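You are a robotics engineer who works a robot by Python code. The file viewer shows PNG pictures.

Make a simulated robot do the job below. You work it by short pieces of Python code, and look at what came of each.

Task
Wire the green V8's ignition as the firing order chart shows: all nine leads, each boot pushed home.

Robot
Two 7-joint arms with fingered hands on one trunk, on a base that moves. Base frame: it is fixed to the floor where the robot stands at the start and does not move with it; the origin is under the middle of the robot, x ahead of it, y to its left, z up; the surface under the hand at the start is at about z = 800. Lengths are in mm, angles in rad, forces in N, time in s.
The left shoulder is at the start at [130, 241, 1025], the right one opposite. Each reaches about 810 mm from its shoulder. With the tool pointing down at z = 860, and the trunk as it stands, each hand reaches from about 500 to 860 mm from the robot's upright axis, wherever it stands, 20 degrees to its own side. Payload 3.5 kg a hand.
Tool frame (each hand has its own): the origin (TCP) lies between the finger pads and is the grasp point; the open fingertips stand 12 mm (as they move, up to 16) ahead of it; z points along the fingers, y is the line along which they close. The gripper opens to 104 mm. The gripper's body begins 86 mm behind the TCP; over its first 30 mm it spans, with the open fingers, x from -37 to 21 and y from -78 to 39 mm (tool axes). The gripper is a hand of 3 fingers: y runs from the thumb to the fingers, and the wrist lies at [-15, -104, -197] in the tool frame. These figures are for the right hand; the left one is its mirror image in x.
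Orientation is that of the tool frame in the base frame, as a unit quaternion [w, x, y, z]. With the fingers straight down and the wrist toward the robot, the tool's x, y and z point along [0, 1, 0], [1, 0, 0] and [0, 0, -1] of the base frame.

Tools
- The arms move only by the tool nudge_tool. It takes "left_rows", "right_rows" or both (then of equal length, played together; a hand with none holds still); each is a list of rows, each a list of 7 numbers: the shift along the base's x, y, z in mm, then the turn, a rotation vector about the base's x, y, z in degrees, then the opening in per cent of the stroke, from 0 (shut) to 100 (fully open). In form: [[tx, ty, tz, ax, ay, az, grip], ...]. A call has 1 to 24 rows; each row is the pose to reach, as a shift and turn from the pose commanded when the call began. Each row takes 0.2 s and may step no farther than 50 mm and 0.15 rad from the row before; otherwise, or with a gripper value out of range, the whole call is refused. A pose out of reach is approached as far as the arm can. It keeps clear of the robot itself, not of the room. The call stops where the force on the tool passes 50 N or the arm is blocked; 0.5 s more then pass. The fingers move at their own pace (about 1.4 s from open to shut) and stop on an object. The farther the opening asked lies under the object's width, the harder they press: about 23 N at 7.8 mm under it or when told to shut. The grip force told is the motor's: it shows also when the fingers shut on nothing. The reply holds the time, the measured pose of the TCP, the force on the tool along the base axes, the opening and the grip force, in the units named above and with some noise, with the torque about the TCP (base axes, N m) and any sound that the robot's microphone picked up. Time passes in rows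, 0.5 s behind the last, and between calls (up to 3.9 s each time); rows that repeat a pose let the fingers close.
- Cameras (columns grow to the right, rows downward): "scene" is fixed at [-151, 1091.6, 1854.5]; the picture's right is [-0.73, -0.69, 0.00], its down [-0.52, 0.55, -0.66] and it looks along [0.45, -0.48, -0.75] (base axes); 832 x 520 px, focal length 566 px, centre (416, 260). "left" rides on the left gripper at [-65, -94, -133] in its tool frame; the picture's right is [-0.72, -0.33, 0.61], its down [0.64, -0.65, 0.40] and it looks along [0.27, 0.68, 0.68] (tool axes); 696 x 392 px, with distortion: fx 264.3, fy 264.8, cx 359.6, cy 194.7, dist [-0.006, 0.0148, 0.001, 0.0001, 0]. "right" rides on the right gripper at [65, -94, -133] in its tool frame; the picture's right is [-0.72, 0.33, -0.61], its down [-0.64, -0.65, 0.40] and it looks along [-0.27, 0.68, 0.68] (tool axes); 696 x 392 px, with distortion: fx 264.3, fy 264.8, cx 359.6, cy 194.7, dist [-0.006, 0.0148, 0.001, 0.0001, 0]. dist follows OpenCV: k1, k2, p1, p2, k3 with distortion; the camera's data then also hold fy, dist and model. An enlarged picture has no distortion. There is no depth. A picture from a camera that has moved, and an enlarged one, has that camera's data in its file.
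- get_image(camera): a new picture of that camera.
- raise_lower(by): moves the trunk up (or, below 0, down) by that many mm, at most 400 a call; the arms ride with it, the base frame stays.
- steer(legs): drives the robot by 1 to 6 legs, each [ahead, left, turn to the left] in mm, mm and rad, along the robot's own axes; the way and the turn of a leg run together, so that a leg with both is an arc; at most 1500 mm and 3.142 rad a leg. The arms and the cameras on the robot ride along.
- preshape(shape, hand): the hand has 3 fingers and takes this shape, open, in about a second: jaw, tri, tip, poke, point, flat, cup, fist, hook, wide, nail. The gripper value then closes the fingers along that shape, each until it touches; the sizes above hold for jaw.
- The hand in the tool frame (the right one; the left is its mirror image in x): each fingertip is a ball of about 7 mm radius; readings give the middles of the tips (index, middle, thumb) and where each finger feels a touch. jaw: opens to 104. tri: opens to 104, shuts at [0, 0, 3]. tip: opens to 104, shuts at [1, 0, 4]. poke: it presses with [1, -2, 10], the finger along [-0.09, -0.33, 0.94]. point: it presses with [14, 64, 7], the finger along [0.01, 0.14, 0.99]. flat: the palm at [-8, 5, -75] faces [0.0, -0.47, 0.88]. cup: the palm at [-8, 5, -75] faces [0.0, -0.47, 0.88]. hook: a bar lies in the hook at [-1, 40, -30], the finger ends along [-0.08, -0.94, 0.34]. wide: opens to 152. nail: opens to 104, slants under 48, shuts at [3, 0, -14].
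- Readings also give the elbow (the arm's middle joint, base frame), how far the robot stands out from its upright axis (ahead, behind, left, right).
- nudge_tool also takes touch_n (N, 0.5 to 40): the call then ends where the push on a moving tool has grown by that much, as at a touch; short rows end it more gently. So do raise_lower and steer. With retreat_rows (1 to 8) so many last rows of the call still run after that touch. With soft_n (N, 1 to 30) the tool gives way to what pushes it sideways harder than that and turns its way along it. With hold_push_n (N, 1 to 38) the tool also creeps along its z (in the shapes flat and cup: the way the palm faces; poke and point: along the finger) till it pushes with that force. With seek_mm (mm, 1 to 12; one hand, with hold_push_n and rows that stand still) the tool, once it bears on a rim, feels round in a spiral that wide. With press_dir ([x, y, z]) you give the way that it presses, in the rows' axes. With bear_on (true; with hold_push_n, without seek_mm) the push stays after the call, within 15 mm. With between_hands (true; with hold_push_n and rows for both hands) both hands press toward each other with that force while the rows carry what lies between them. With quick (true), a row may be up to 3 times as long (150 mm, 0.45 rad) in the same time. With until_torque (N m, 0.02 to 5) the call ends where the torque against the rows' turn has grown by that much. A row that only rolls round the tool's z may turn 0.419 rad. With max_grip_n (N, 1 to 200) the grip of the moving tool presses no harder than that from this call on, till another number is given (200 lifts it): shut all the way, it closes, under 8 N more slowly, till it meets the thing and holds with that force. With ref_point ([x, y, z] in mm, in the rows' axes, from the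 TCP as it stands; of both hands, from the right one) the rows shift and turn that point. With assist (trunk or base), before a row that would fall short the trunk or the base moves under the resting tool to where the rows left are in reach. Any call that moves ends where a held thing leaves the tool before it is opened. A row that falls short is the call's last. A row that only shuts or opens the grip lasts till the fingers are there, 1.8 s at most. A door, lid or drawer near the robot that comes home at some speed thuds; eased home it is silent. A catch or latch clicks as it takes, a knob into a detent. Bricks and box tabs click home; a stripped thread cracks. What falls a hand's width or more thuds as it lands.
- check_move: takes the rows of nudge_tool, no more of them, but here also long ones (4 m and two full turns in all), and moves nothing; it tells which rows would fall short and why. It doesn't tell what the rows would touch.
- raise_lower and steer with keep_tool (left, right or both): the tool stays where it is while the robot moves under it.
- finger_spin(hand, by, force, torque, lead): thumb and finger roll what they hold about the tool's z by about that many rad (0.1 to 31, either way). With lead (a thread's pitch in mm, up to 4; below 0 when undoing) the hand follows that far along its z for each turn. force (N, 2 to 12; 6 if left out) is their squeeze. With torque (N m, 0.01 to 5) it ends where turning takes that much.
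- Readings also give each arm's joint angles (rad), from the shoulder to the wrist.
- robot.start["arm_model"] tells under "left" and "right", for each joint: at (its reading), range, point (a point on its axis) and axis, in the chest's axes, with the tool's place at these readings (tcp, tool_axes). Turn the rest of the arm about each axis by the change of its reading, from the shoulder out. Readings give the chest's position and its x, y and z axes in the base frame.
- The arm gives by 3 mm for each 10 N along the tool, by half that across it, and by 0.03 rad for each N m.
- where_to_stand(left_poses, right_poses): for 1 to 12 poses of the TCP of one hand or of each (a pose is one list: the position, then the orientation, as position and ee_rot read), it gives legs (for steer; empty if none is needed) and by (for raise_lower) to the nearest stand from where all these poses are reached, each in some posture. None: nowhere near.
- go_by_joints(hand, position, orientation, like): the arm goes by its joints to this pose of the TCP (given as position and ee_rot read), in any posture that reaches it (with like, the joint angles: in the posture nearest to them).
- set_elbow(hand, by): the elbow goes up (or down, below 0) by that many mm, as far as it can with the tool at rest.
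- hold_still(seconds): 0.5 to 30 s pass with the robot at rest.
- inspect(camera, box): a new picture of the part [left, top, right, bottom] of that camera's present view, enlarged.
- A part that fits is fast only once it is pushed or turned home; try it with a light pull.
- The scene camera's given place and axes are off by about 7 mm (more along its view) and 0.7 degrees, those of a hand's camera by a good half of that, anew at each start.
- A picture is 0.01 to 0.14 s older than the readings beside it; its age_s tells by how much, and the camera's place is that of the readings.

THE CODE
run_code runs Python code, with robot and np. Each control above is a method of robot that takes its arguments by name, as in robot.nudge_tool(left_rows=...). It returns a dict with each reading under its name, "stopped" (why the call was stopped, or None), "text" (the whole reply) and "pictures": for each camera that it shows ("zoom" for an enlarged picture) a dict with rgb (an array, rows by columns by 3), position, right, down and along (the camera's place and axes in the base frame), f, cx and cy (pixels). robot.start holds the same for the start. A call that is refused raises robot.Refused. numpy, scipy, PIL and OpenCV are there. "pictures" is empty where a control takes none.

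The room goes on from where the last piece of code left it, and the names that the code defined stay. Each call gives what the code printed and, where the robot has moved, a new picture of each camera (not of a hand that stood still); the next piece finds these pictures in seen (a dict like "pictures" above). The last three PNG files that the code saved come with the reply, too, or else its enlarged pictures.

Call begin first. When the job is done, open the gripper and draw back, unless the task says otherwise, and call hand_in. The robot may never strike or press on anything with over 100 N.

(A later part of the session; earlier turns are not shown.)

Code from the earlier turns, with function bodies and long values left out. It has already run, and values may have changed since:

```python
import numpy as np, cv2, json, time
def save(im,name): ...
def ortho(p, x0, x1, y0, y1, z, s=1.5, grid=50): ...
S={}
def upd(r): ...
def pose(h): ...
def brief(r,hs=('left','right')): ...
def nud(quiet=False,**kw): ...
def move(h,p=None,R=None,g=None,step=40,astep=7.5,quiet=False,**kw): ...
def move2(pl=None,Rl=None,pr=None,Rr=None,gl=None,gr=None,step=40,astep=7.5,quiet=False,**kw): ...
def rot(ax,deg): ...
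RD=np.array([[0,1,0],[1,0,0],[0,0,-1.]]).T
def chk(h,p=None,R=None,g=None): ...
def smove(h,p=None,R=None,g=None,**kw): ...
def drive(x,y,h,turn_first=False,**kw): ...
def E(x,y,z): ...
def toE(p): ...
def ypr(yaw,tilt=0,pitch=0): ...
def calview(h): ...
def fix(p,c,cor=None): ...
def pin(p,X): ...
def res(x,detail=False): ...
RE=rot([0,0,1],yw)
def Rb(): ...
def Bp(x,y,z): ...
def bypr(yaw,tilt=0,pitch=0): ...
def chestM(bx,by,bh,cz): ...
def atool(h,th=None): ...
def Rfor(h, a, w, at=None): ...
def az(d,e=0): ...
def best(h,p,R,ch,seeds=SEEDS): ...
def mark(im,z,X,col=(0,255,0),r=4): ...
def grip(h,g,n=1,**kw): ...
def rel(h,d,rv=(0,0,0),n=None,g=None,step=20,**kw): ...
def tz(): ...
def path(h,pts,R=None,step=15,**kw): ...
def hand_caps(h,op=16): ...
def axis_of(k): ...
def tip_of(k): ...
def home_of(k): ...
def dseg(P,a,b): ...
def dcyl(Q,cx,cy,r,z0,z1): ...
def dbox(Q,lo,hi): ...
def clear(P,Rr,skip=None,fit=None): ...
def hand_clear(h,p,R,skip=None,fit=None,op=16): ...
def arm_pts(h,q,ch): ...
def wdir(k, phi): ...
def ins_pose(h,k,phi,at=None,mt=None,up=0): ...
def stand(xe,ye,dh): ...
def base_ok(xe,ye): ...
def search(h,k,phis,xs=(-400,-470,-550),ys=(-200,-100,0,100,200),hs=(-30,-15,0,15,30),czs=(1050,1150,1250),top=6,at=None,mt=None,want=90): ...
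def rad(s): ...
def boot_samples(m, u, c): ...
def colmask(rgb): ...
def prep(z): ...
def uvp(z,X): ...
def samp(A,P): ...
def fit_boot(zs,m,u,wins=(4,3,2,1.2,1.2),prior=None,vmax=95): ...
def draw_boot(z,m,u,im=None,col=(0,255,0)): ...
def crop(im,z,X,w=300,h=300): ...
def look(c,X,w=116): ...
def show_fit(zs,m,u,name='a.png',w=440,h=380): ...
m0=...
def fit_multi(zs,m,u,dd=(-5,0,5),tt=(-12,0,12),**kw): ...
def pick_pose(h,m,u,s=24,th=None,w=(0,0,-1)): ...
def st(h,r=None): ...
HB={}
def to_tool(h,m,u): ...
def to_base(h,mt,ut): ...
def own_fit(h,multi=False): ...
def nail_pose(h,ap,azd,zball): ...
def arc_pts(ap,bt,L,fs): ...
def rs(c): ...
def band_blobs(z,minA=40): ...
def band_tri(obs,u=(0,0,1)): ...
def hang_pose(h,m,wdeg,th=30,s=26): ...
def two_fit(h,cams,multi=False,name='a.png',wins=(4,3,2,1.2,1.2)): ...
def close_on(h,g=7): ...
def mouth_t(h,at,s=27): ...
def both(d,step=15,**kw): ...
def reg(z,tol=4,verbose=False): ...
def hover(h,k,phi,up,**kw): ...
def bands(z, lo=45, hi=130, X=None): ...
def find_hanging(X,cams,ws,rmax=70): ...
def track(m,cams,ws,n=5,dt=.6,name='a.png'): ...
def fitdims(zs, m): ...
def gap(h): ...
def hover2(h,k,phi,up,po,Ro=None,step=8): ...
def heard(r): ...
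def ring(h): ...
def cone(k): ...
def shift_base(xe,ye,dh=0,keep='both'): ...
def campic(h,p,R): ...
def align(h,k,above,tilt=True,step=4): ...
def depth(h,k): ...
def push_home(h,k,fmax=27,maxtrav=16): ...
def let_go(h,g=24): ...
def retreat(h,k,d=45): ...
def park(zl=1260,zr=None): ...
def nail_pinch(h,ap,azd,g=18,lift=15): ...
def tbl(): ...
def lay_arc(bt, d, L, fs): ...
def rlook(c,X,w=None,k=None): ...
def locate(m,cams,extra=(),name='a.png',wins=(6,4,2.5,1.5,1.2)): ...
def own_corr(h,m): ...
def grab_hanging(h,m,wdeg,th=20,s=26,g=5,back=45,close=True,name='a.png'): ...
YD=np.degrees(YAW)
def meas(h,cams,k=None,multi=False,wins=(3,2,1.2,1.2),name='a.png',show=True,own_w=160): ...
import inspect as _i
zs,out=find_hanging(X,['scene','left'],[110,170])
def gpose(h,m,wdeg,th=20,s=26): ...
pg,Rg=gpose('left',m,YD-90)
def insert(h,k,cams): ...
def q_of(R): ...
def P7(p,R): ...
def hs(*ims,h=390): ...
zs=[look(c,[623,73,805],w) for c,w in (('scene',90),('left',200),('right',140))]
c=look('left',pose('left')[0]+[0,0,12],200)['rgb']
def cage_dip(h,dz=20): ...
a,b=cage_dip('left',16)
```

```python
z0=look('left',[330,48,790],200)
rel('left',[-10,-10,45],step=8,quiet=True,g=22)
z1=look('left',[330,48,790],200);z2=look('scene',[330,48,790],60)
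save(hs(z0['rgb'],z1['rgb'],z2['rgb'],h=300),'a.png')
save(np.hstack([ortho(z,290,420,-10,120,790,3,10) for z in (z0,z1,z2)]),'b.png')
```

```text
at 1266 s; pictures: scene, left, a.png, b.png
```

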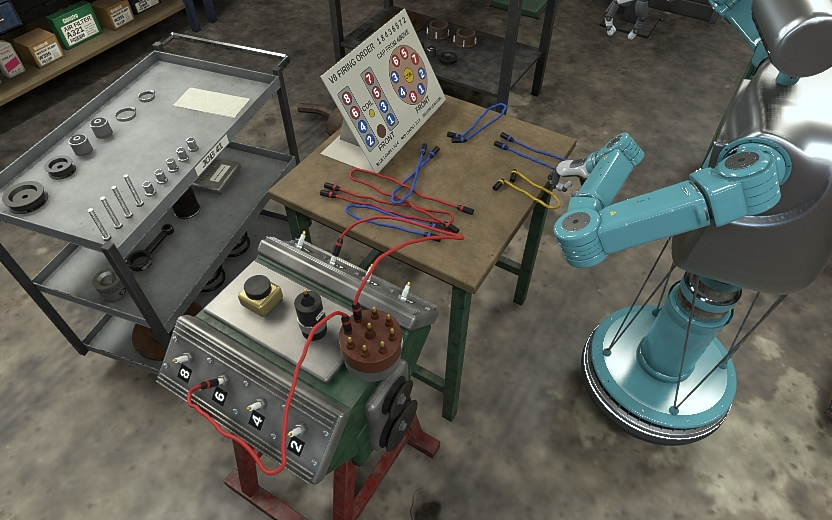

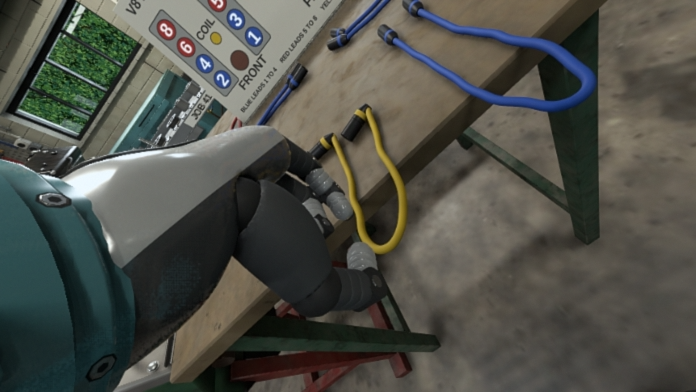

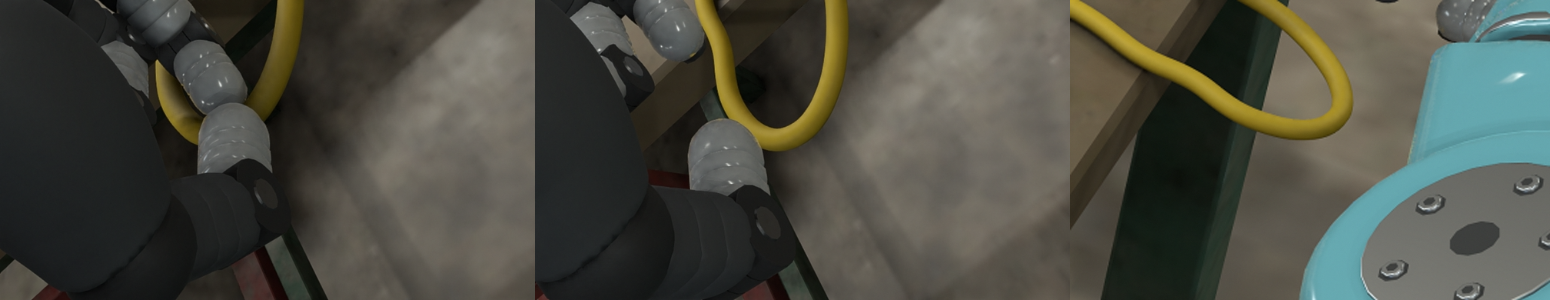

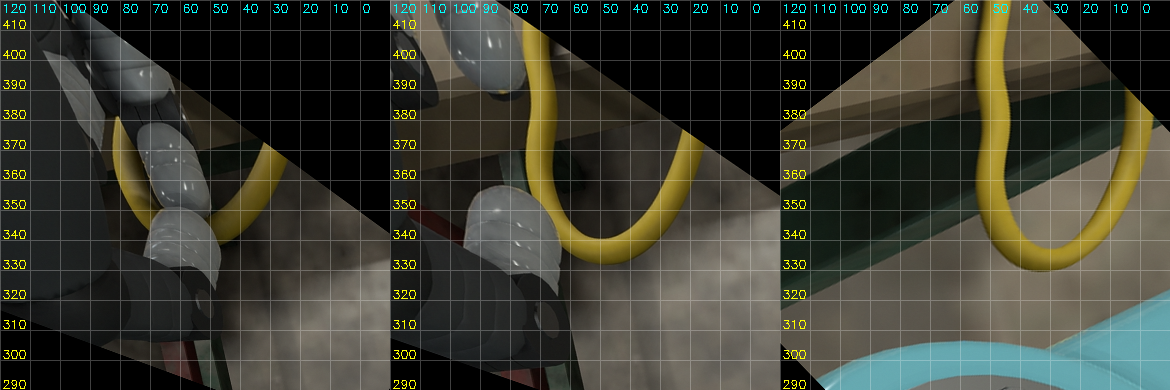

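```python
pn,Rn=nail_pose('left',[330,37],-3,788)
move('left',pn+[0,0,35],Rn,g=22,step=8,quiet=True)
move('left',pn+[0,0,12],Rn,step=5,quiet=True)
a=look('left',pose('left')[0]+[0,0,18],200)['rgb']
move('left',pn,Rn,step=4,touch_n=3,quiet=True)
b=look('left',pose('left')[0]+[0,0,18],200)['rgb'];c=look('scene',pose('left')[0]+[0,0,18],60)['rgb']
save(hs(a,b,c,h=300),'a.png')
```

```text
at 1270 s; pictures: scene, left, a.png
```

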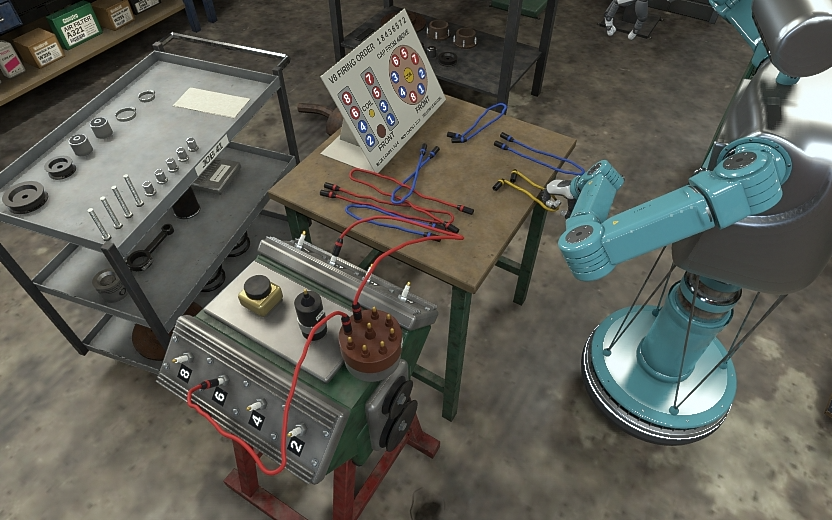

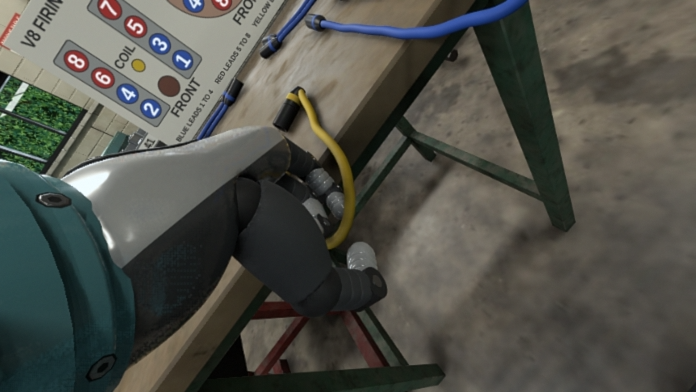

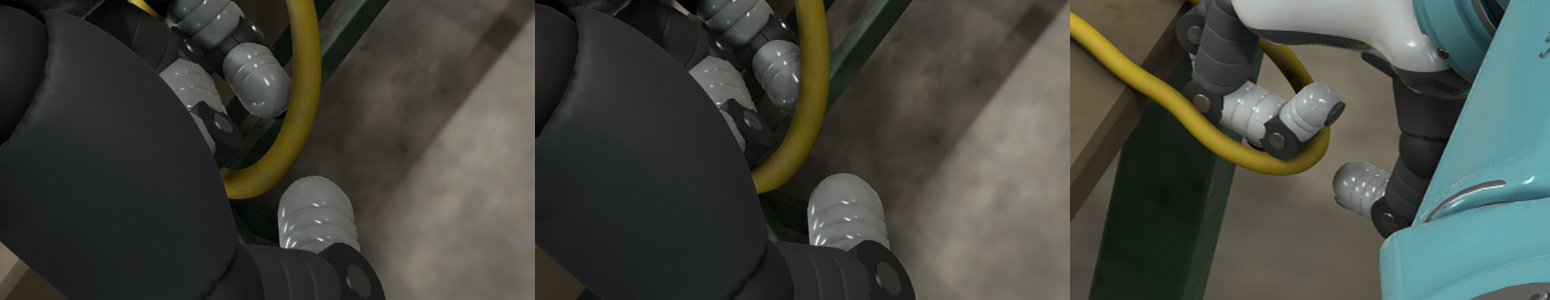

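```python
nud(quiet=True,left_rows=[[0,0,0,0,0,0,g] for g in (16,10,5,0,0,0,0,0)],max_grip_n=8)
r=rel('left',[4,0,35],step=6);st('left',r)
b=look('left',pose('left')[0]+[0,0,18],200)['rgb'];c=look('scene',pose('left')[0]+[0,0,18],60)['rgb']
save(hs(b,c,h=330),'a.png')
```

```text
stop=None | l p=[333.7, 40.3, 808.5] F=[-0.6, 0.3, 0.4] w=0.2 g=7.9 || left joints allow a turn about the tool's z of: [4.014, -1.745]
 tips [[-3.9, 3.0, -14.9], [7.9, -1.7, -58.1], [-3.3, -6.7, -16.9]] touch None
at 1276 s; pictures: scene, left, a.png
```

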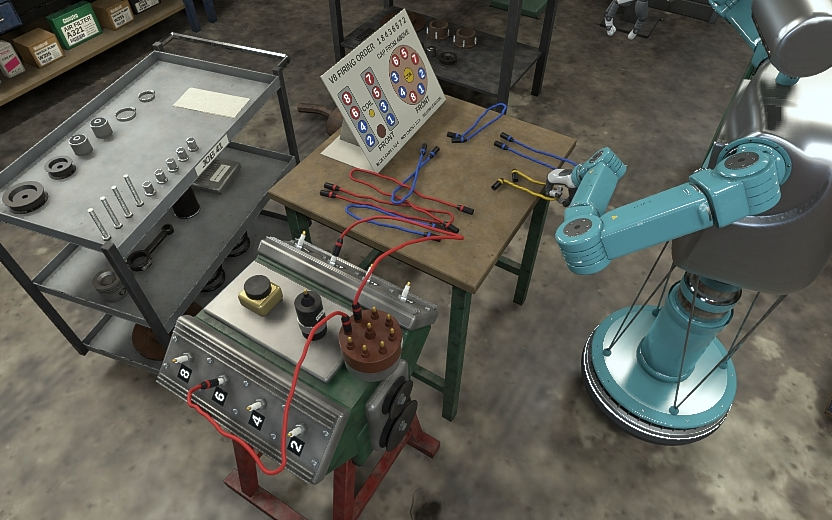

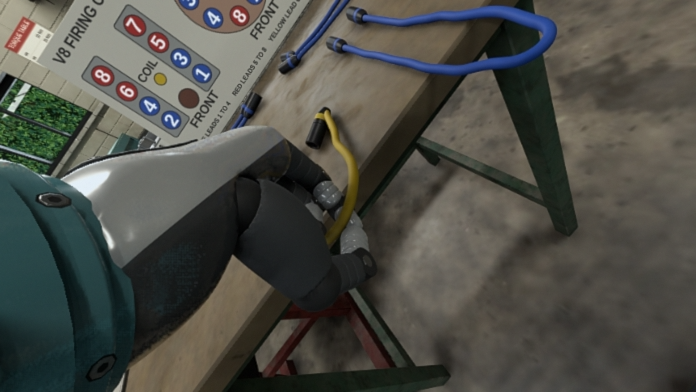

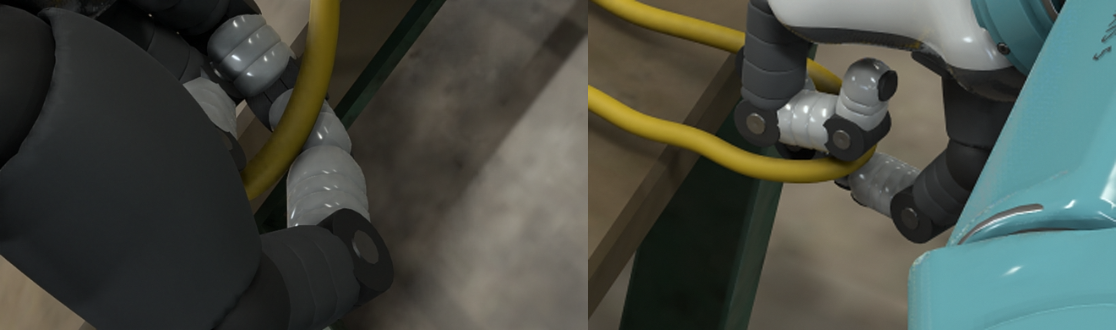

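```python
r=path('left',[[360,45,870],[410,55,940],[460,60,990],[480,60,1060]],rot([0,0,1],0)@RD,step=12)
st('left',r)
a=look('scene',[480,60,930],130)['rgb']
save(hs(a),'a.png')
at=atool('right',np.radians(20));mt=np.array([0,1,3.])+at*26
o=search('right','cC',(0,30,60),xs=(-420,-480,-550),ys=(-100,0,100),hs=(0,),czs=(1250,1330),at=at,mt=mt,top=10)
o=search('right','coil',(30,60,90),xs=(-420,-480),ys=(-100,0,100),hs=(0,),czs=(1250,1330),at=at,mt=mt,top=8)
```

```text
stop=None | l p=[472.3, 59.6, 1031.4] F=[-0.1, 0.2, -0.3] w=0.2 g=8.3 || left joints allow a turn about the tool's z of: [1.92, -1.92]
stop=None | l p=[478.9, 60.6, 1059.2] F=[0.6, -0.1, -0.8] w=0.2 g=7.8 || left joints allow a turn about the tool's z of: [1.745, -1.92]
 tips [[-3.9, 3.0, -14.9], [7.9, -1.7, -58.1], [-3.3, -6.7, -16.9]] touch None
(1.52, 60, -550, 100, 0, 1330, 0.59, [0.8, 0.4, -1.0, 1.7, 0.2, -1.4, 1.6], (158.6, 'c1'), (7.8, 'c5'), [-132.0, -19.0, 1171.0])
(1.46, 60, -550, 0, 0, 1330, 0.53, [0.9, 0.1, -1.1, 1.5, 0.1, -1.5, 1.7], (158.6, 'c1'), (7.8, 'c5'), [-132.0, -19.0, 1171.0])
(1.38, 60, -480, 100, 0, 1330, 0.46, [0.3, 0.1, -0.5, 2.0, -0.2, -1.5, 1.1], (158.4, 'c1'), (7.8, 'c5'), [-132.0, -19.0, 1171.0])
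(1.32, 60, -550, 100, 0, 1250, 0.4, [1.1, 0.5, -1.1, 1.9, 0.4, -1.6, 1.7], (158.6, 'c1'), (7.8, 'c5'), [-132.0, -19.0, 1171.0])
(1.27, 60, -480, 0, 0, 1330, 0.35, [0.7, 0.2, -1.1, 1.8, 0.0, -1.7, 1.7], (158.6, 'c1'), (7.8, 'c5'), [-132.0, -19.0, 1171.0])
(1.25, 60, -420, 100, 0, 1330, 0.33, [0.1, 0.1, -0.5, 2.2, -0.3, -1.6, 1.1], (156.2, 'c1'), (7.8, 'c5'), [-132.0, -19.0, 1171.0])
(1.25, 60, -550, 0, 0, 1250, 0.34, [1.1, 0.2, -1.2, 1.7, 0.3, -1.7, 1.8], (158.6, 'c1'), (7.8, 'c5'), [-132.0, -19.0, 1171.0])
(1.2, 60, -420, 0, 0, 1330, 0.28, [0.2, -0.1, -0.7, 2.0, -0.5, -1.6, 1.2], (156.1, 'c1'), (7.8, 'c5'), [-132.0, -19.0, 1171.0])
(1.2, 60, -480, -100, 0, 1330, 0.28, [0.8, -0.1, -1.2, 1.4, -0.0, -1.6, 1.8], (158.6, 'c1'), (7.8, 'c5'), [-132.0, -19.0, 1171.0])
(1.2, 60, -550, -100, 0, 1250, 0.28, [1.2, -0.1, -1.2, 1.3, 0.3, -1.6, 1.8], (158.6, 'c1'), (7.8, 'c5'), [-132.0, -19.0, 1171.0])
31
(1.65, 90, -420, 100, 0, 1330, 0.91, [0.9, 0.5, -1.0, 1.5, 0.7, -1.0, 1.0], (126.6, 'c5'), (25.6, 'coilbody'), [45.0, -83.0, 1171.0])
(1.64, 90, -420, 0, 0, 1250, 0.74, [1.2, 0.3, -1.2, 1.6, 0.7, -1.2, 1.2], (126.6, 'c5'), (25.6, 'coilbody'), [45.0, -83.0, 1171.0])
(1.64, 90, -420, 100, 0, 1250, 0.79, [1.1, 0.6, -1.1, 1.7, 0.8, -1.2, 1.1], (126.6, 'c5'), (25.6, 'coilbody'), [45.0, -83.0, 1171.0])
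(1.64, 90, -480, 100, 0, 1250, 0.87, [1.2, 0.5, -1.0, 1.4, 0.8, -1.1, 0.9], (126.6, 'c5'), (25.6, 'coilbody'), [45.0, -83.0, 1171.0])
(1.64, 90, -480, 100, 0, 1330, 0.77, [1.0, 0.4, -1.0, 1.2, 0.8, -0.9, 0.8], (126.6, 'c5'), (25.6, 'coilbody'), [45.0, -83.0, 1171.0])
(1.61, 60, -480, 100, 0, 1330, 0.67, [1.0, 0.3, -1.0, 1.3, 0.3, -1.2, 1.5], (116.1, 'c5'), (25.6, 'coilbody'), [18.0, -19.0, 1171.0])
(1.6, 90, -420, 0, 0, 1330, 0.67, [1.0, 0.3, -1.1, 1.4, 0.5, -1.1, 1.1], (126.6, 'c5'), (25.6, 'coilbody'), [45.0, -83.0, 1171.0])
(1.57, 60, -420, 100, 0, 1330, 0.63, [0.8, 0.4, -1.0, 1.6, 0.2, -1.4, 1.6], (116.1, 'c5'), (25.6, 'coilbody'), [18.0, -19.0, 1171.0])
31
at 1282 s; pictures: scene, left, a.png
```

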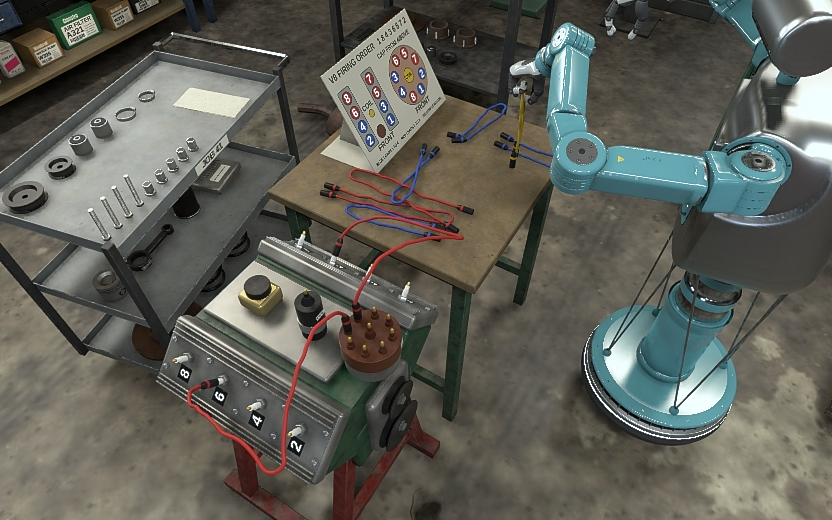

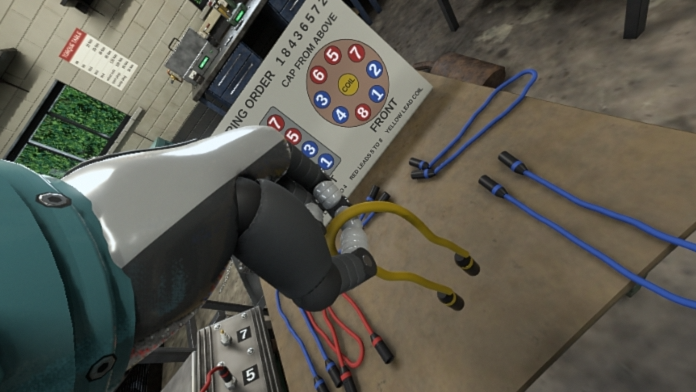

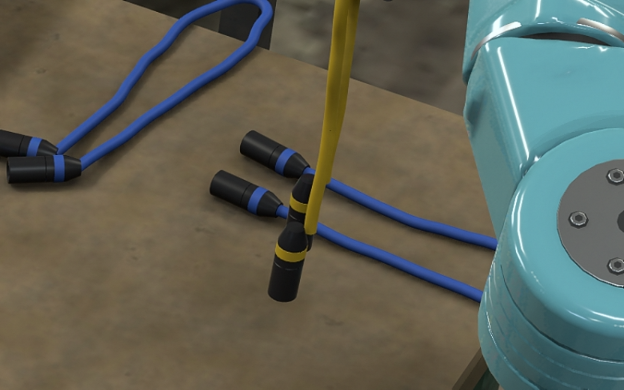

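```python
r=upd(robot.raise_lower(by=float(1330-S['chest position'][2])));brief(r)
smove('left',Bp(570,40,1330),bypr(-30),step=15,quiet=True)
smove('right',Bp(470,-260,1250),bypr(0),step=25,quiet=True)
drive(*stand(-640,-754,0))
drive(*stand(-640,70,0))
drive(*stand(-520,70,0))
smove('left',E(80,35,1300),ypr(-30),step=10,quiet=True)
print(np.round(S['left_joint angles'],2),np.round(S['right_joint angles'],2))
at=atool('right',np.radians(20));mt=np.array([0,1,3.])+at*26
for phi in (45,60,75,90,105,120):
    p,R=ins_pose('right','cC',phi,at,mt);print(phi,hand_clear('right',p,R,'cC'),hand_clear('right',p,R,'cC',op=24))
upd(robot.hold_still(seconds=12))
```

```text
stop=None | l p=[479.3, 59.3, 1220.9] F=[0.1, -0.4, -0.5] w=0.2 g=7.7 | r p=[439.0, -297.6, 1283.6] F=[0.1, -0.3, -0.3] w=34.6 g=0.0
stop=None | l p=[404.0, 4.6, 1332.1] F=[0.2, 0.1, -1.6] w=0.2 g=7.8 | r p=[367.6, -309.8, 1250.8] F=[-0.3, -0.4, 0.6] w=34.6 g=0.1
base [-149.6, -157.5, 0.211]
stop=None | l p=[221.4, 829.7, 1332.9] F=[0.4, 0.3, 0.2] w=0.2 g=7.8 | r p=[188.1, 512.8, 1251.3] F=[-0.2, -0.4, -0.2] w=34.6 g=0.1
base [-325.5, 663.0, 0.22]
stop=None | l p=[341.4, 840.9, 1332.6] F=[-0.6, -0.8, -1.2] w=0.2 g=7.6 | r p=[307.9, 525.4, 1250.2] F=[-0.3, 0.2, -0.3] w=34.6 g=0.1
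base [-210.9, 670.2, 0.221]
[ 1.7 -0.1 -1.   0.8  1.  -1.5  0.3] [ 1.4  0.9 -0.8  2.   1.1 -1.8  0.9]
45 (9.6, 'c5') (6.9, 'c5')
60 (7.8, 'c5') (5.4, 'c5')
75 (1.3, 'c5') (-1.0, 'c5')
90 (-5.3, 'c5') (-8.3, 'c5')
105 (-6.0, 'c5') (-6.3, 'c5')
120 (0.9, 'c5') (-1.1, 'c6')
at 1315 s; pictures: scene, right, left
```

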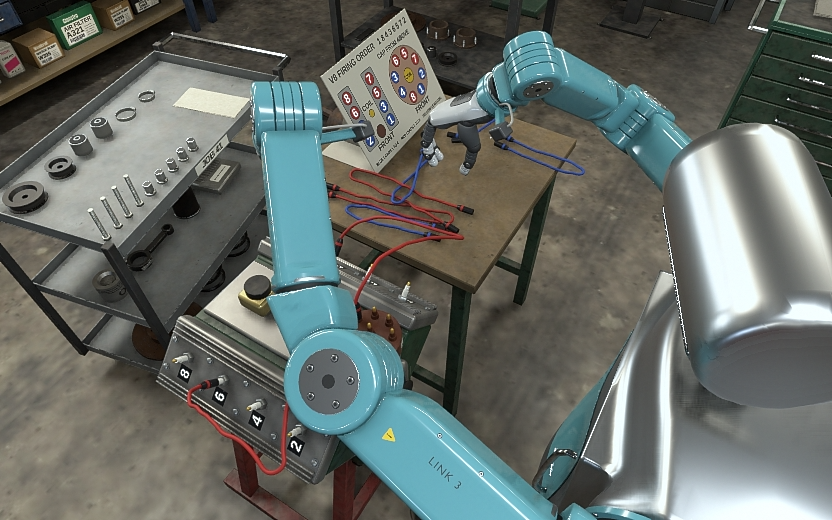

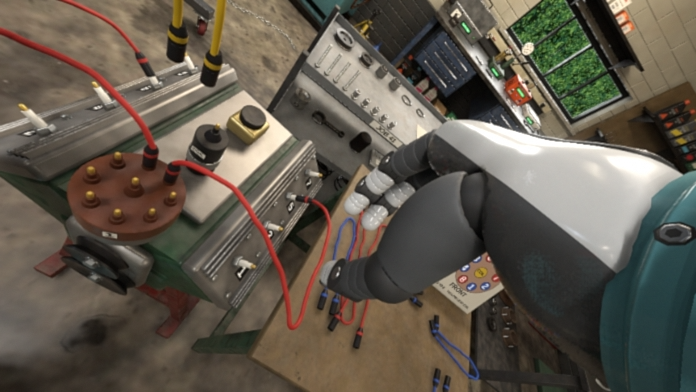

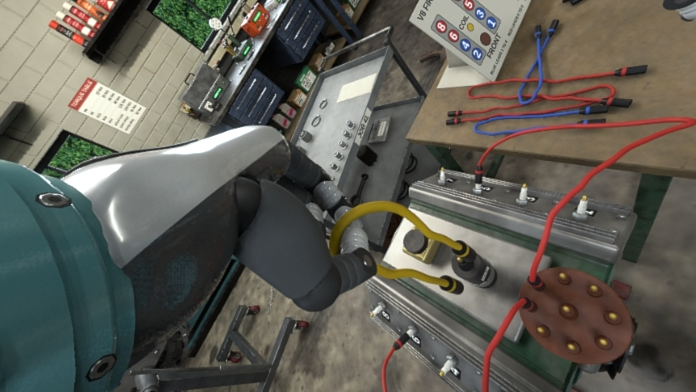

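```python
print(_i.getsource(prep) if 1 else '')
m0=E(70,10,1105)
pg,Rg=gpose('right',m0,YD+70)
smove('right',pg-az(YD+70)*110+[0,0,15],Rg,g=36,step=25,quiet=True)
upd(robot.hold_still(seconds=2))
zs,out=find_hanging(m0+[0,0,25],['right','left'],[200,140])
print([(toE(m).round(1),round(e,2)) for m,e in out])
save(hs(zs[0]['rgb'],zs[1]['rgb']),'a.png')
```

```text
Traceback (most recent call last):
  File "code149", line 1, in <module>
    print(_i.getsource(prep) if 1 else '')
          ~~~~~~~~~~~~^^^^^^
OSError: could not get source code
at 1315 s; pictures: none, as the robot has not moved
```

```python
m0=E(70,10,1105)
pg,Rg=gpose('right',m0,YD+70)
smove('right',pg-az(YD+70)*110+[0,0,15],Rg,g=36,step=25,quiet=True)
upd(robot.hold_still(seconds=2))
zs,out=find_hanging(m0+[0,0,25],['right','left'],[200,140])
print([(toE(m).round(1),round(e,2)) for m,e in out])
save(hs(zs[0]['rgb'],zs[1]['rgb']),'a.png')
save(hs(*[np.dstack([prep(z)['col'].astype(np.uint8)*255]*3) for z in zs],h=250),'b.png')
```

```text
[(array([  75.2,   42.3, 1118.3]), 0.53), (array([  77.8,    3.7, 1120.8]), 0.41)]
at 1324 s; pictures: scene, right, a.png, b.png
```

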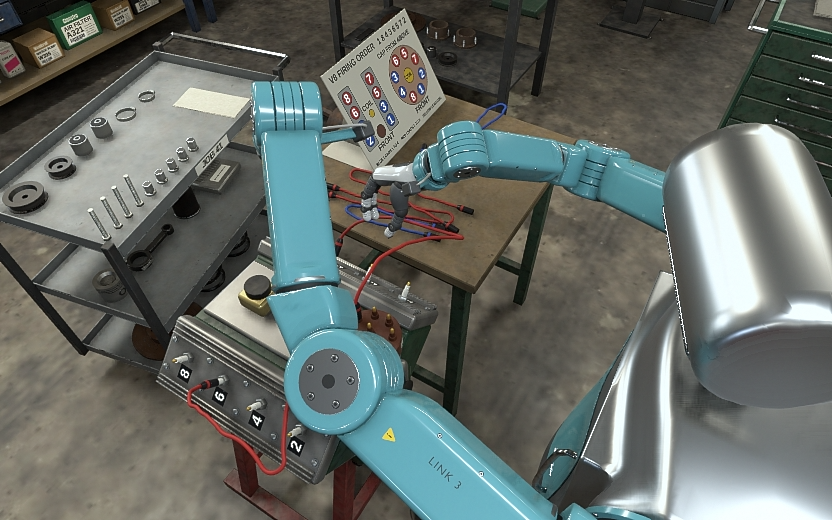

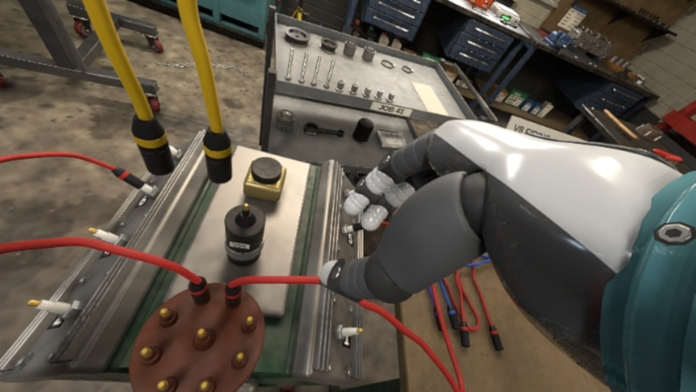

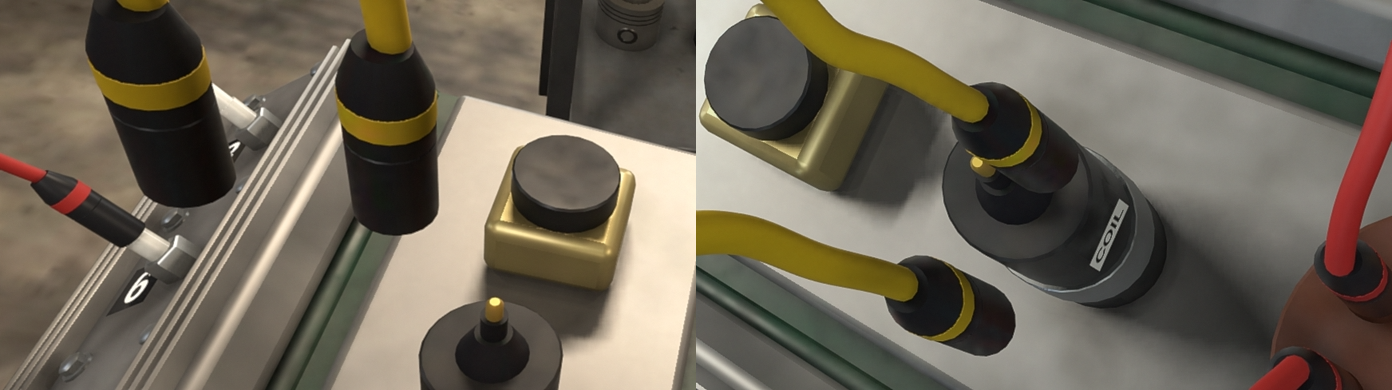

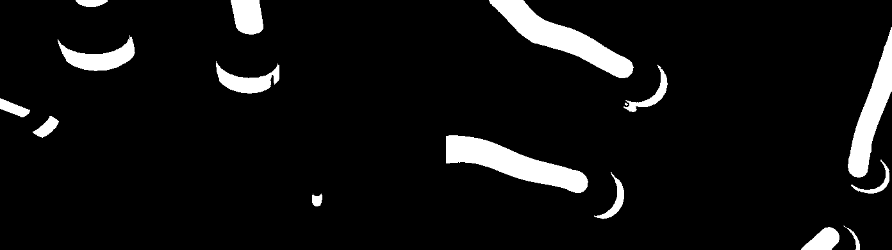

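```python
m=min((o[0] for o in out),key=lambda m:toE(m)[1])
upd(robot.hold_still(seconds=8))
m=track(m,['right','left'],[150,120],n=4,dt=.5)
print('ring-cone',np.linalg.norm(ring('left')-(m+[0,0,45])))
pg,Rg=gpose('right',m,YD+70);print(chk('right',pg,Rg,36))
```

```text
[  75.1    2.1 1123.6] [0.01, 0.01, 1.0] [(83, 88), (60, 82)]
   [  75.     2.1 1123.6] [0.01, 0.01, 1.0] [(86, 89), (59, 80)]
   [  75.3    2.2 1123.5] [0.0, 0.01, 1.0] [(82, 88), (66, 77)]
   [  75.2    2.1 1123.6] [0.0, 0.01, 1.0] [(85, 89), (59, 78)]
centre [  75.2    2.1 1123.5] span [0.2 0.2 0.2]
ring-cone 155.73482491500445
(True, 'every row is in reach\nright fingertips at the last pose, as now bent (base frame): [[416.0, 742.0, 1152.0], [413.0, 726.0, 1146.0], [364.0, 741.0, 1150.0]]')
at 1334 s; pictures: scene, a.png
```

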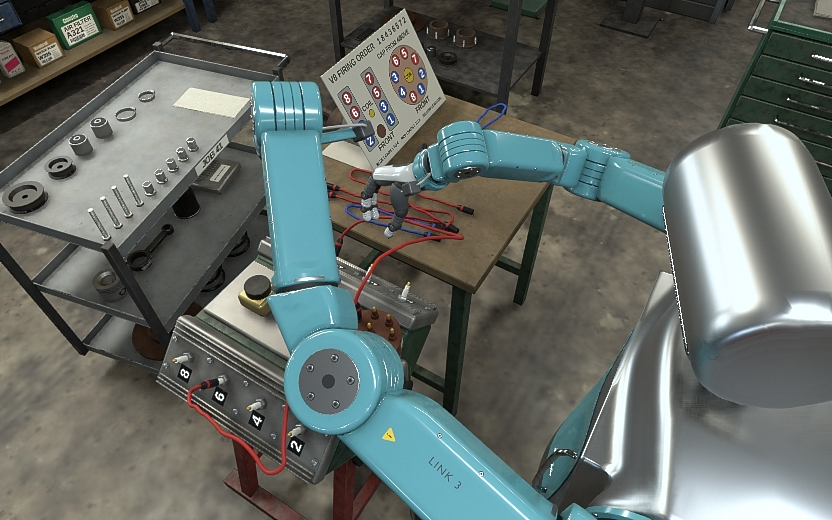

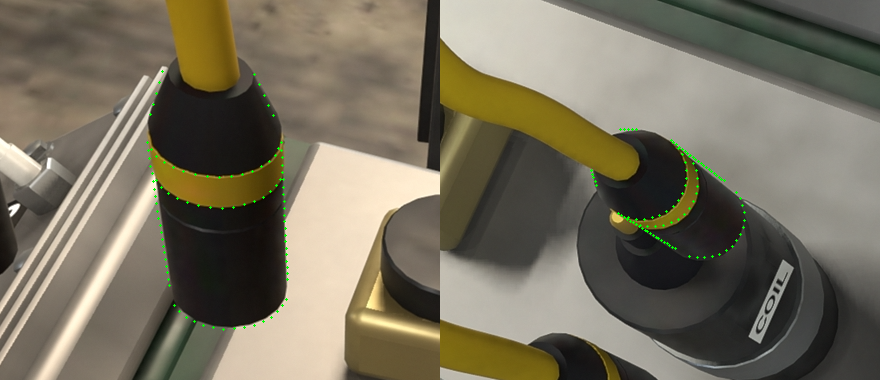

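```python
print('cam',toE(pg+Rg@[65,-94,-133]),'wrist',toE(pg+Rg@[-15,-104,-197]))
r=grab_hanging('right',m,YD+70)
if r:
    rel('left',RE@[5,8,-15],step=6,touch_n=3,quiet=True);print('gap',gap('right'))
    zs=meas('right',['right','left'],name='b.png')
```

```text
cam [  -9.1   48.3 1299.6] wrist [ -51.7  -39.5 1332.3]
own view [-0.3  0.2 -0.2] [(66, 89)]
stop=None | r p=[389.2, 738.9, 1152.1] F=[0.1, 0.8, -0.6] w=34.6 g=0.0 || right joints allow a turn about the tool's z of: [0.873, -2.094]
stop=None | r p=[389.3, 738.5, 1152.0] F=[0.6, -0.2, 0.0] w=11.4 g=14.1 || right joints allow a turn about the tool's z of: [0.873, -2.094]
 tips [[7.8, 12.2, 3.3], [-8.9, 12.4, 3.4], [1.4, -10.8, 2.7]] touch [[5.5, 7.8, 2.4], [-5.8, 8.3, 4.9], [0.1, -5.7, 2.3]]
gap 146.56971473278983
 in hand: mouth [-11.2   4.4  31.8] s26 [-3.1  6.8  7.2] a [-0.31, -0.09, 0.95] [(33, 38), (11, 25)] [(3, [-0.3, -0.8]), (3, [0.1, 0.8])] w 12.0 g 14.2
at 1344 s; pictures: scene, right, left, a.png, b.png
```

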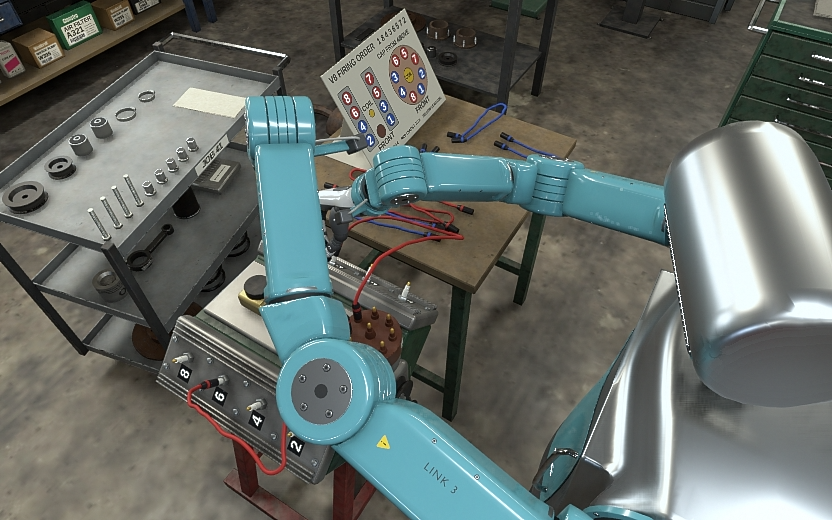

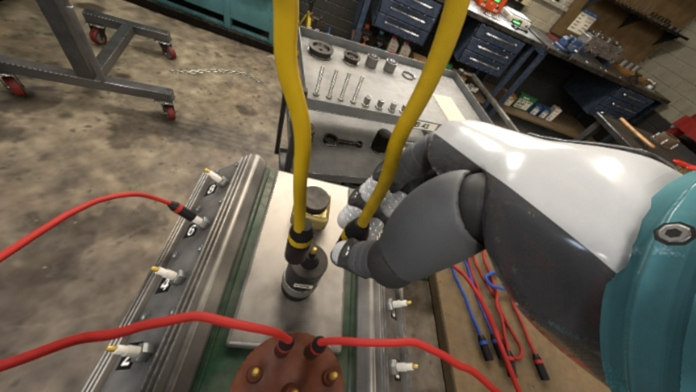

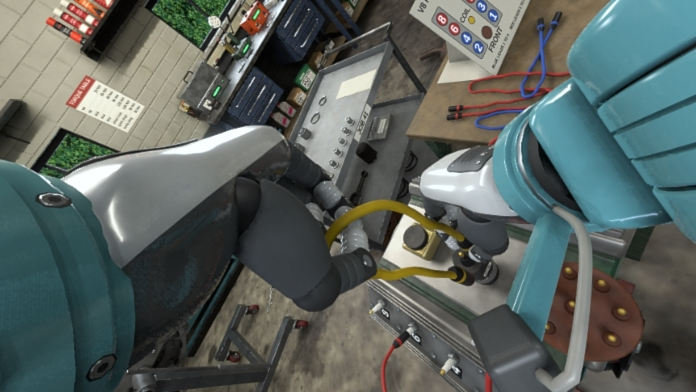

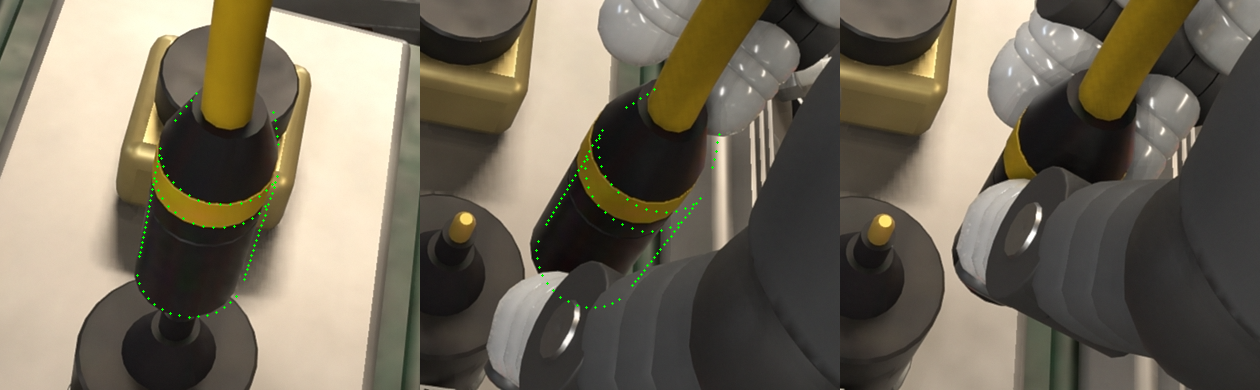

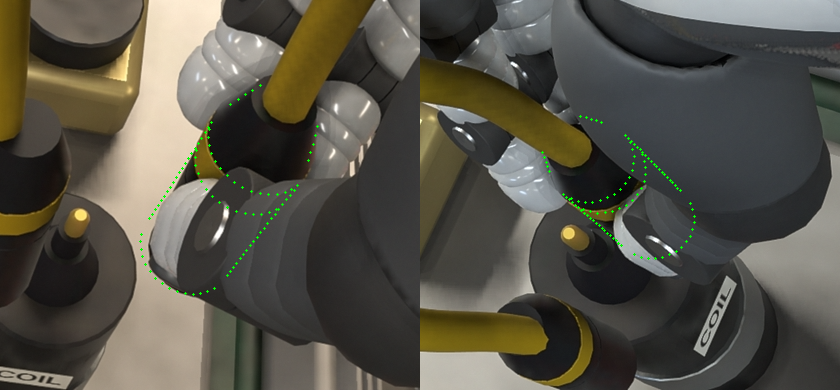

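```python
def nominal(h):
    at=atool(h,np.radians(20));HB[h]=(np.array([0,1,3.])+at*26,-at)
nominal('right')
r=hover2('right','cC',60,125,E(72,42,1245),ypr(-80),step=8)
if r:
    shift_base(-490,95)
    r=hover2('right','cC',60,35,E(72,42,1158),ypr(-80),step=8)
    zs=meas('right',['right','left','scene'],'cC',wins=(4,3,2,1.2))
```

```text
NOT MOVED left hand would fall short: row 7 (row 7: the arm is stretched; short by 2.0 mm and 0.052 rad; no clear posture reaches the last pose from here; it does with the base 71.0 mm ahead and -71.0 to the left; it does with the tool turned by [-0.105, -0.244, 0.0] rad about the base axes; with assist the robot looks for a place from which the rows are in reach)
at 1346 s; pictures: scene
```

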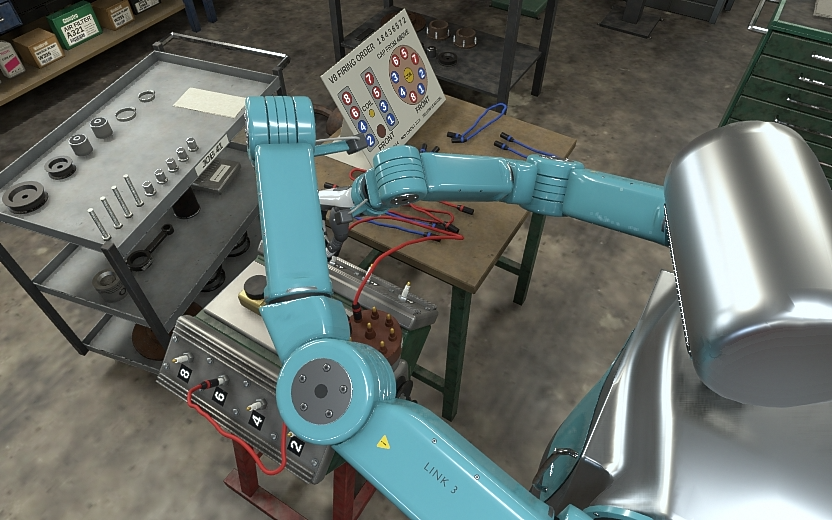

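```python
shift_base(-460,80)
r=hover2('right','cC',60,125,E(72,42,1245),ypr(-70),step=8)
if r:
    r=hover2('right','cC',60,35,E(72,42,1158),ypr(-70),step=8)
    zs=meas('right',['right','left','scene'],'cC',wins=(4,3,2,1.2))
print(np.round(S['left_joint angles'],2),np.round(S['right_joint angles'],2))
```

```text
stop=None | l p=[387.1, 782.9, 1286.5] F=[-0.3, -0.2, -0.6] w=0.2 g=8.1 | r p=[388.1, 738.9, 1150.7] F=[0.3, 0.9, -0.1] w=12.0 g=13.5
base E [-456.7   85. ] 0.6
stop=None | l p=[379.7, 776.6, 1244.1] F=[0.2, 0.5, 0.3] w=0.2 g=8.1 | r p=[315.4, 718.7, 1136.7] F=[0.5, 0.0, 0.4] w=12.1 g=14.6 || left joints allow a turn about the tool's z of: [0.524, -2.094] / right joints allow a turn about the tool's z of: [1.047, -3.665]
gap 140
stop=None | l p=[376.8, 776.5, 1158.0] F=[-0.1, 0.0, -0.1] w=0.2 g=8.4 | r p=[315.4, 719.6, 1044.7] F=[0.1, 0.1, -0.3] w=12.1 g=13.9 || left joints allow a turn about the tool's z of: [0.698, -2.269] / right joints allow a turn about the tool's z of: [1.047, -1.571]
gap 143
 in hand: mouth [-2.2  1.4 25.9] s26 [2.3 0.9 0.3] a [-0.17, 0.02, 0.98] [(27, 47), (23, 43), (35, 50)] [(2, [0.2, -0.5]), (2, [0.5, 0.9]), (3, [-0.2, -0.1])] w 12.1 g 13.9
 to cC : above tip 37.3 lateral(E) [2.9 5.3 0. ] tilt 10.2
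[ 1.4  0.1 -1.   1.2  1.3 -1.3 -0.3] [ 1.   0.5 -1.2  2.1  0.4 -1.7  1.9]
at 1355 s; pictures: scene, right, left, a.png
```

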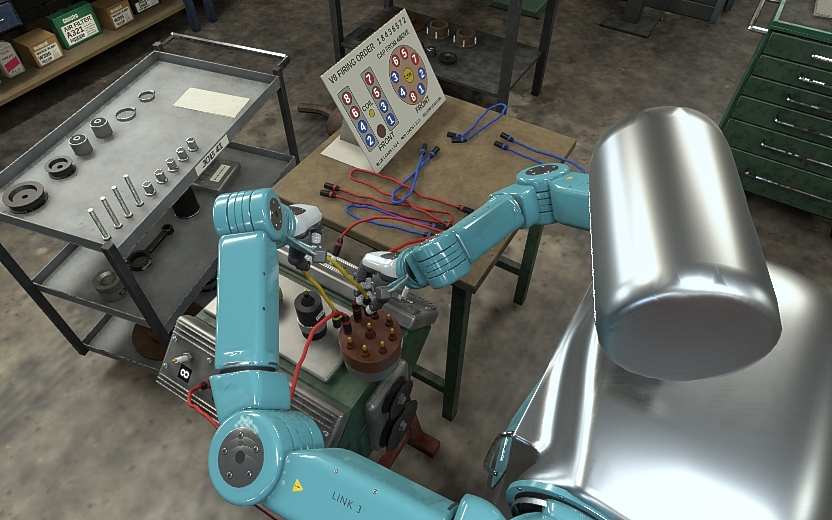

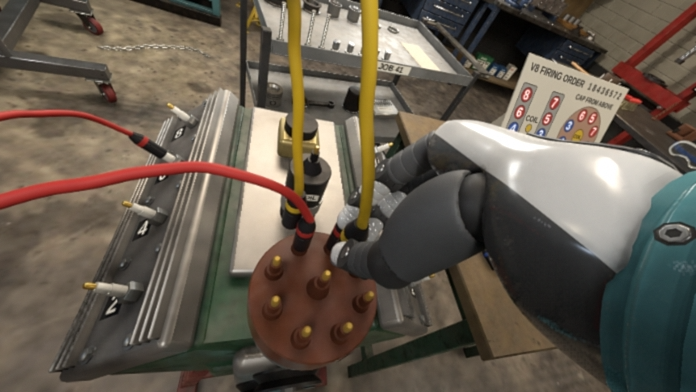

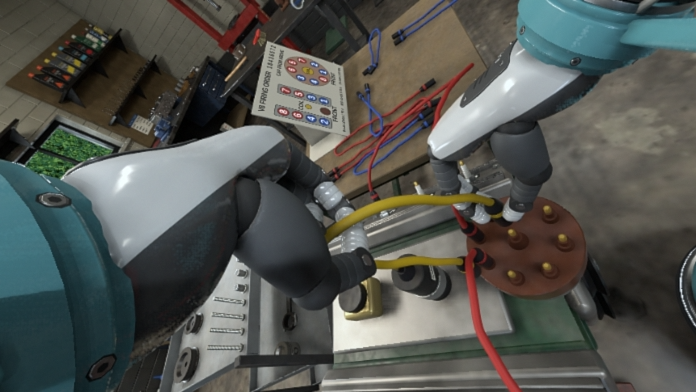

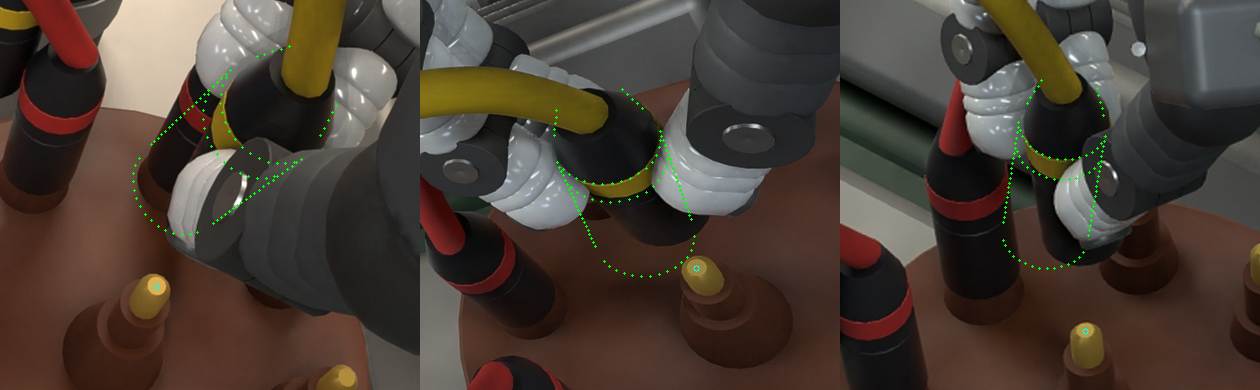

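```python
nominal('right')
m,u=to_base('right',*HB['right'])
zs=[rlook('right',m+u*15,130),rlook('left',m+u*15,100),rlook('scene',m+u*15,60)]
save(np.hstack([crop(draw_boot(z,m,u),z,m+u*15,460,390) for z in zs]),'a.png')
m2,u2,info=fit_multi(zs,m,u,wins=(2,1.5,1.2));print(info,toE(m).round(1),toE(m2).round(1),u2@RE)
save(np.hstack([crop(draw_boot(z,m2,u2),z,m+u*15,460,390) for z in zs]),'b.png')
print(to_tool('right',m2,u2))
```

```text
[(34, 44), (48, 60), (50, 65)] [  -0.3    0.4 1015.9] [  -2.5   -0.4 1017.9] [ 0.1 -0.   1. ]
(array([-9.9, -0.5, 24.9]), array([ 0.4,  0.1, -0.9]))
at 1355 s; pictures: a.png, b.png
```

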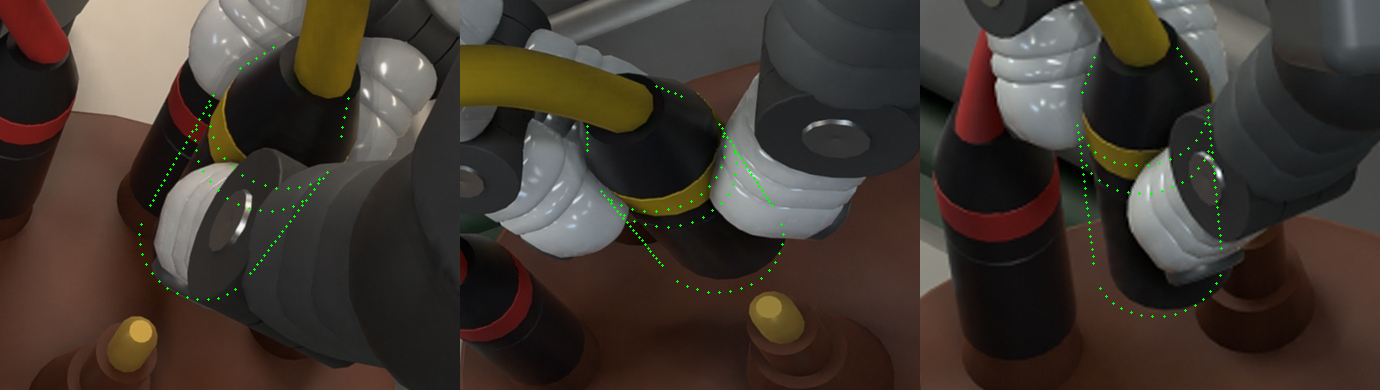

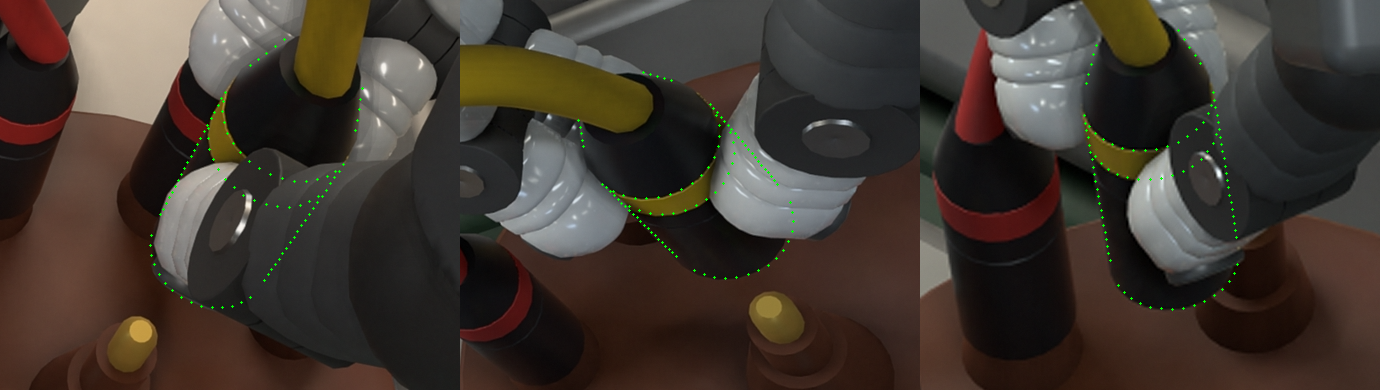

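```python
HB['right']=to_tool('right',m2,u2)
def align2(h,k,above,po,tilt=True,step=4):
    o='left' if h=='right' else 'right'
    m,u=to_base(h,*HB[h]);a=axis_of(k);p,R=pose(h)
    c=np.cross(-u,a);ang=np.degrees(np.arcsin(min(1,np.linalg.norm(c))))
    R2=(rot(c,ang) if tilt and ang>1 else np.eye(3))@R
    t={h:(tip_of(k)-a*above-R2@HB[h][0],R2),o:(po,None)}
    return move2(t['left'][0],t['left'][1],t['right'][0],t['right'][1],step=step,astep=2,quiet=True)
align2('right','cC',6,E(74,42,1110))
zs=meas('right',['right','left','scene'],'cC',wins=(2,1.5,1.2));print(gap('right'),np.linalg.norm(ring('left')-cone('cC')),S['right_contact_force'])
```

```text
in hand: mouth [-9.3 -0.8 24. ] s26 [ 0.1  1.1 -0.2] a [-0.36, -0.07, 0.93] [(31, 44), (32, 58), (53, 70)] [(4, [0.1, -0.7]), (2, [-0.4, 1.4]), (2, [-0.2, -0.1])] w 12.1 g 14.0
 to cC : above tip 6.8 lateral(E) [-1.   0.5  0. ] tilt 1.0
128.43928903950177 149.12757100133513 [0.0, 0.5, -0.1]
at 1359 s; pictures: scene, right, left, a.png
```

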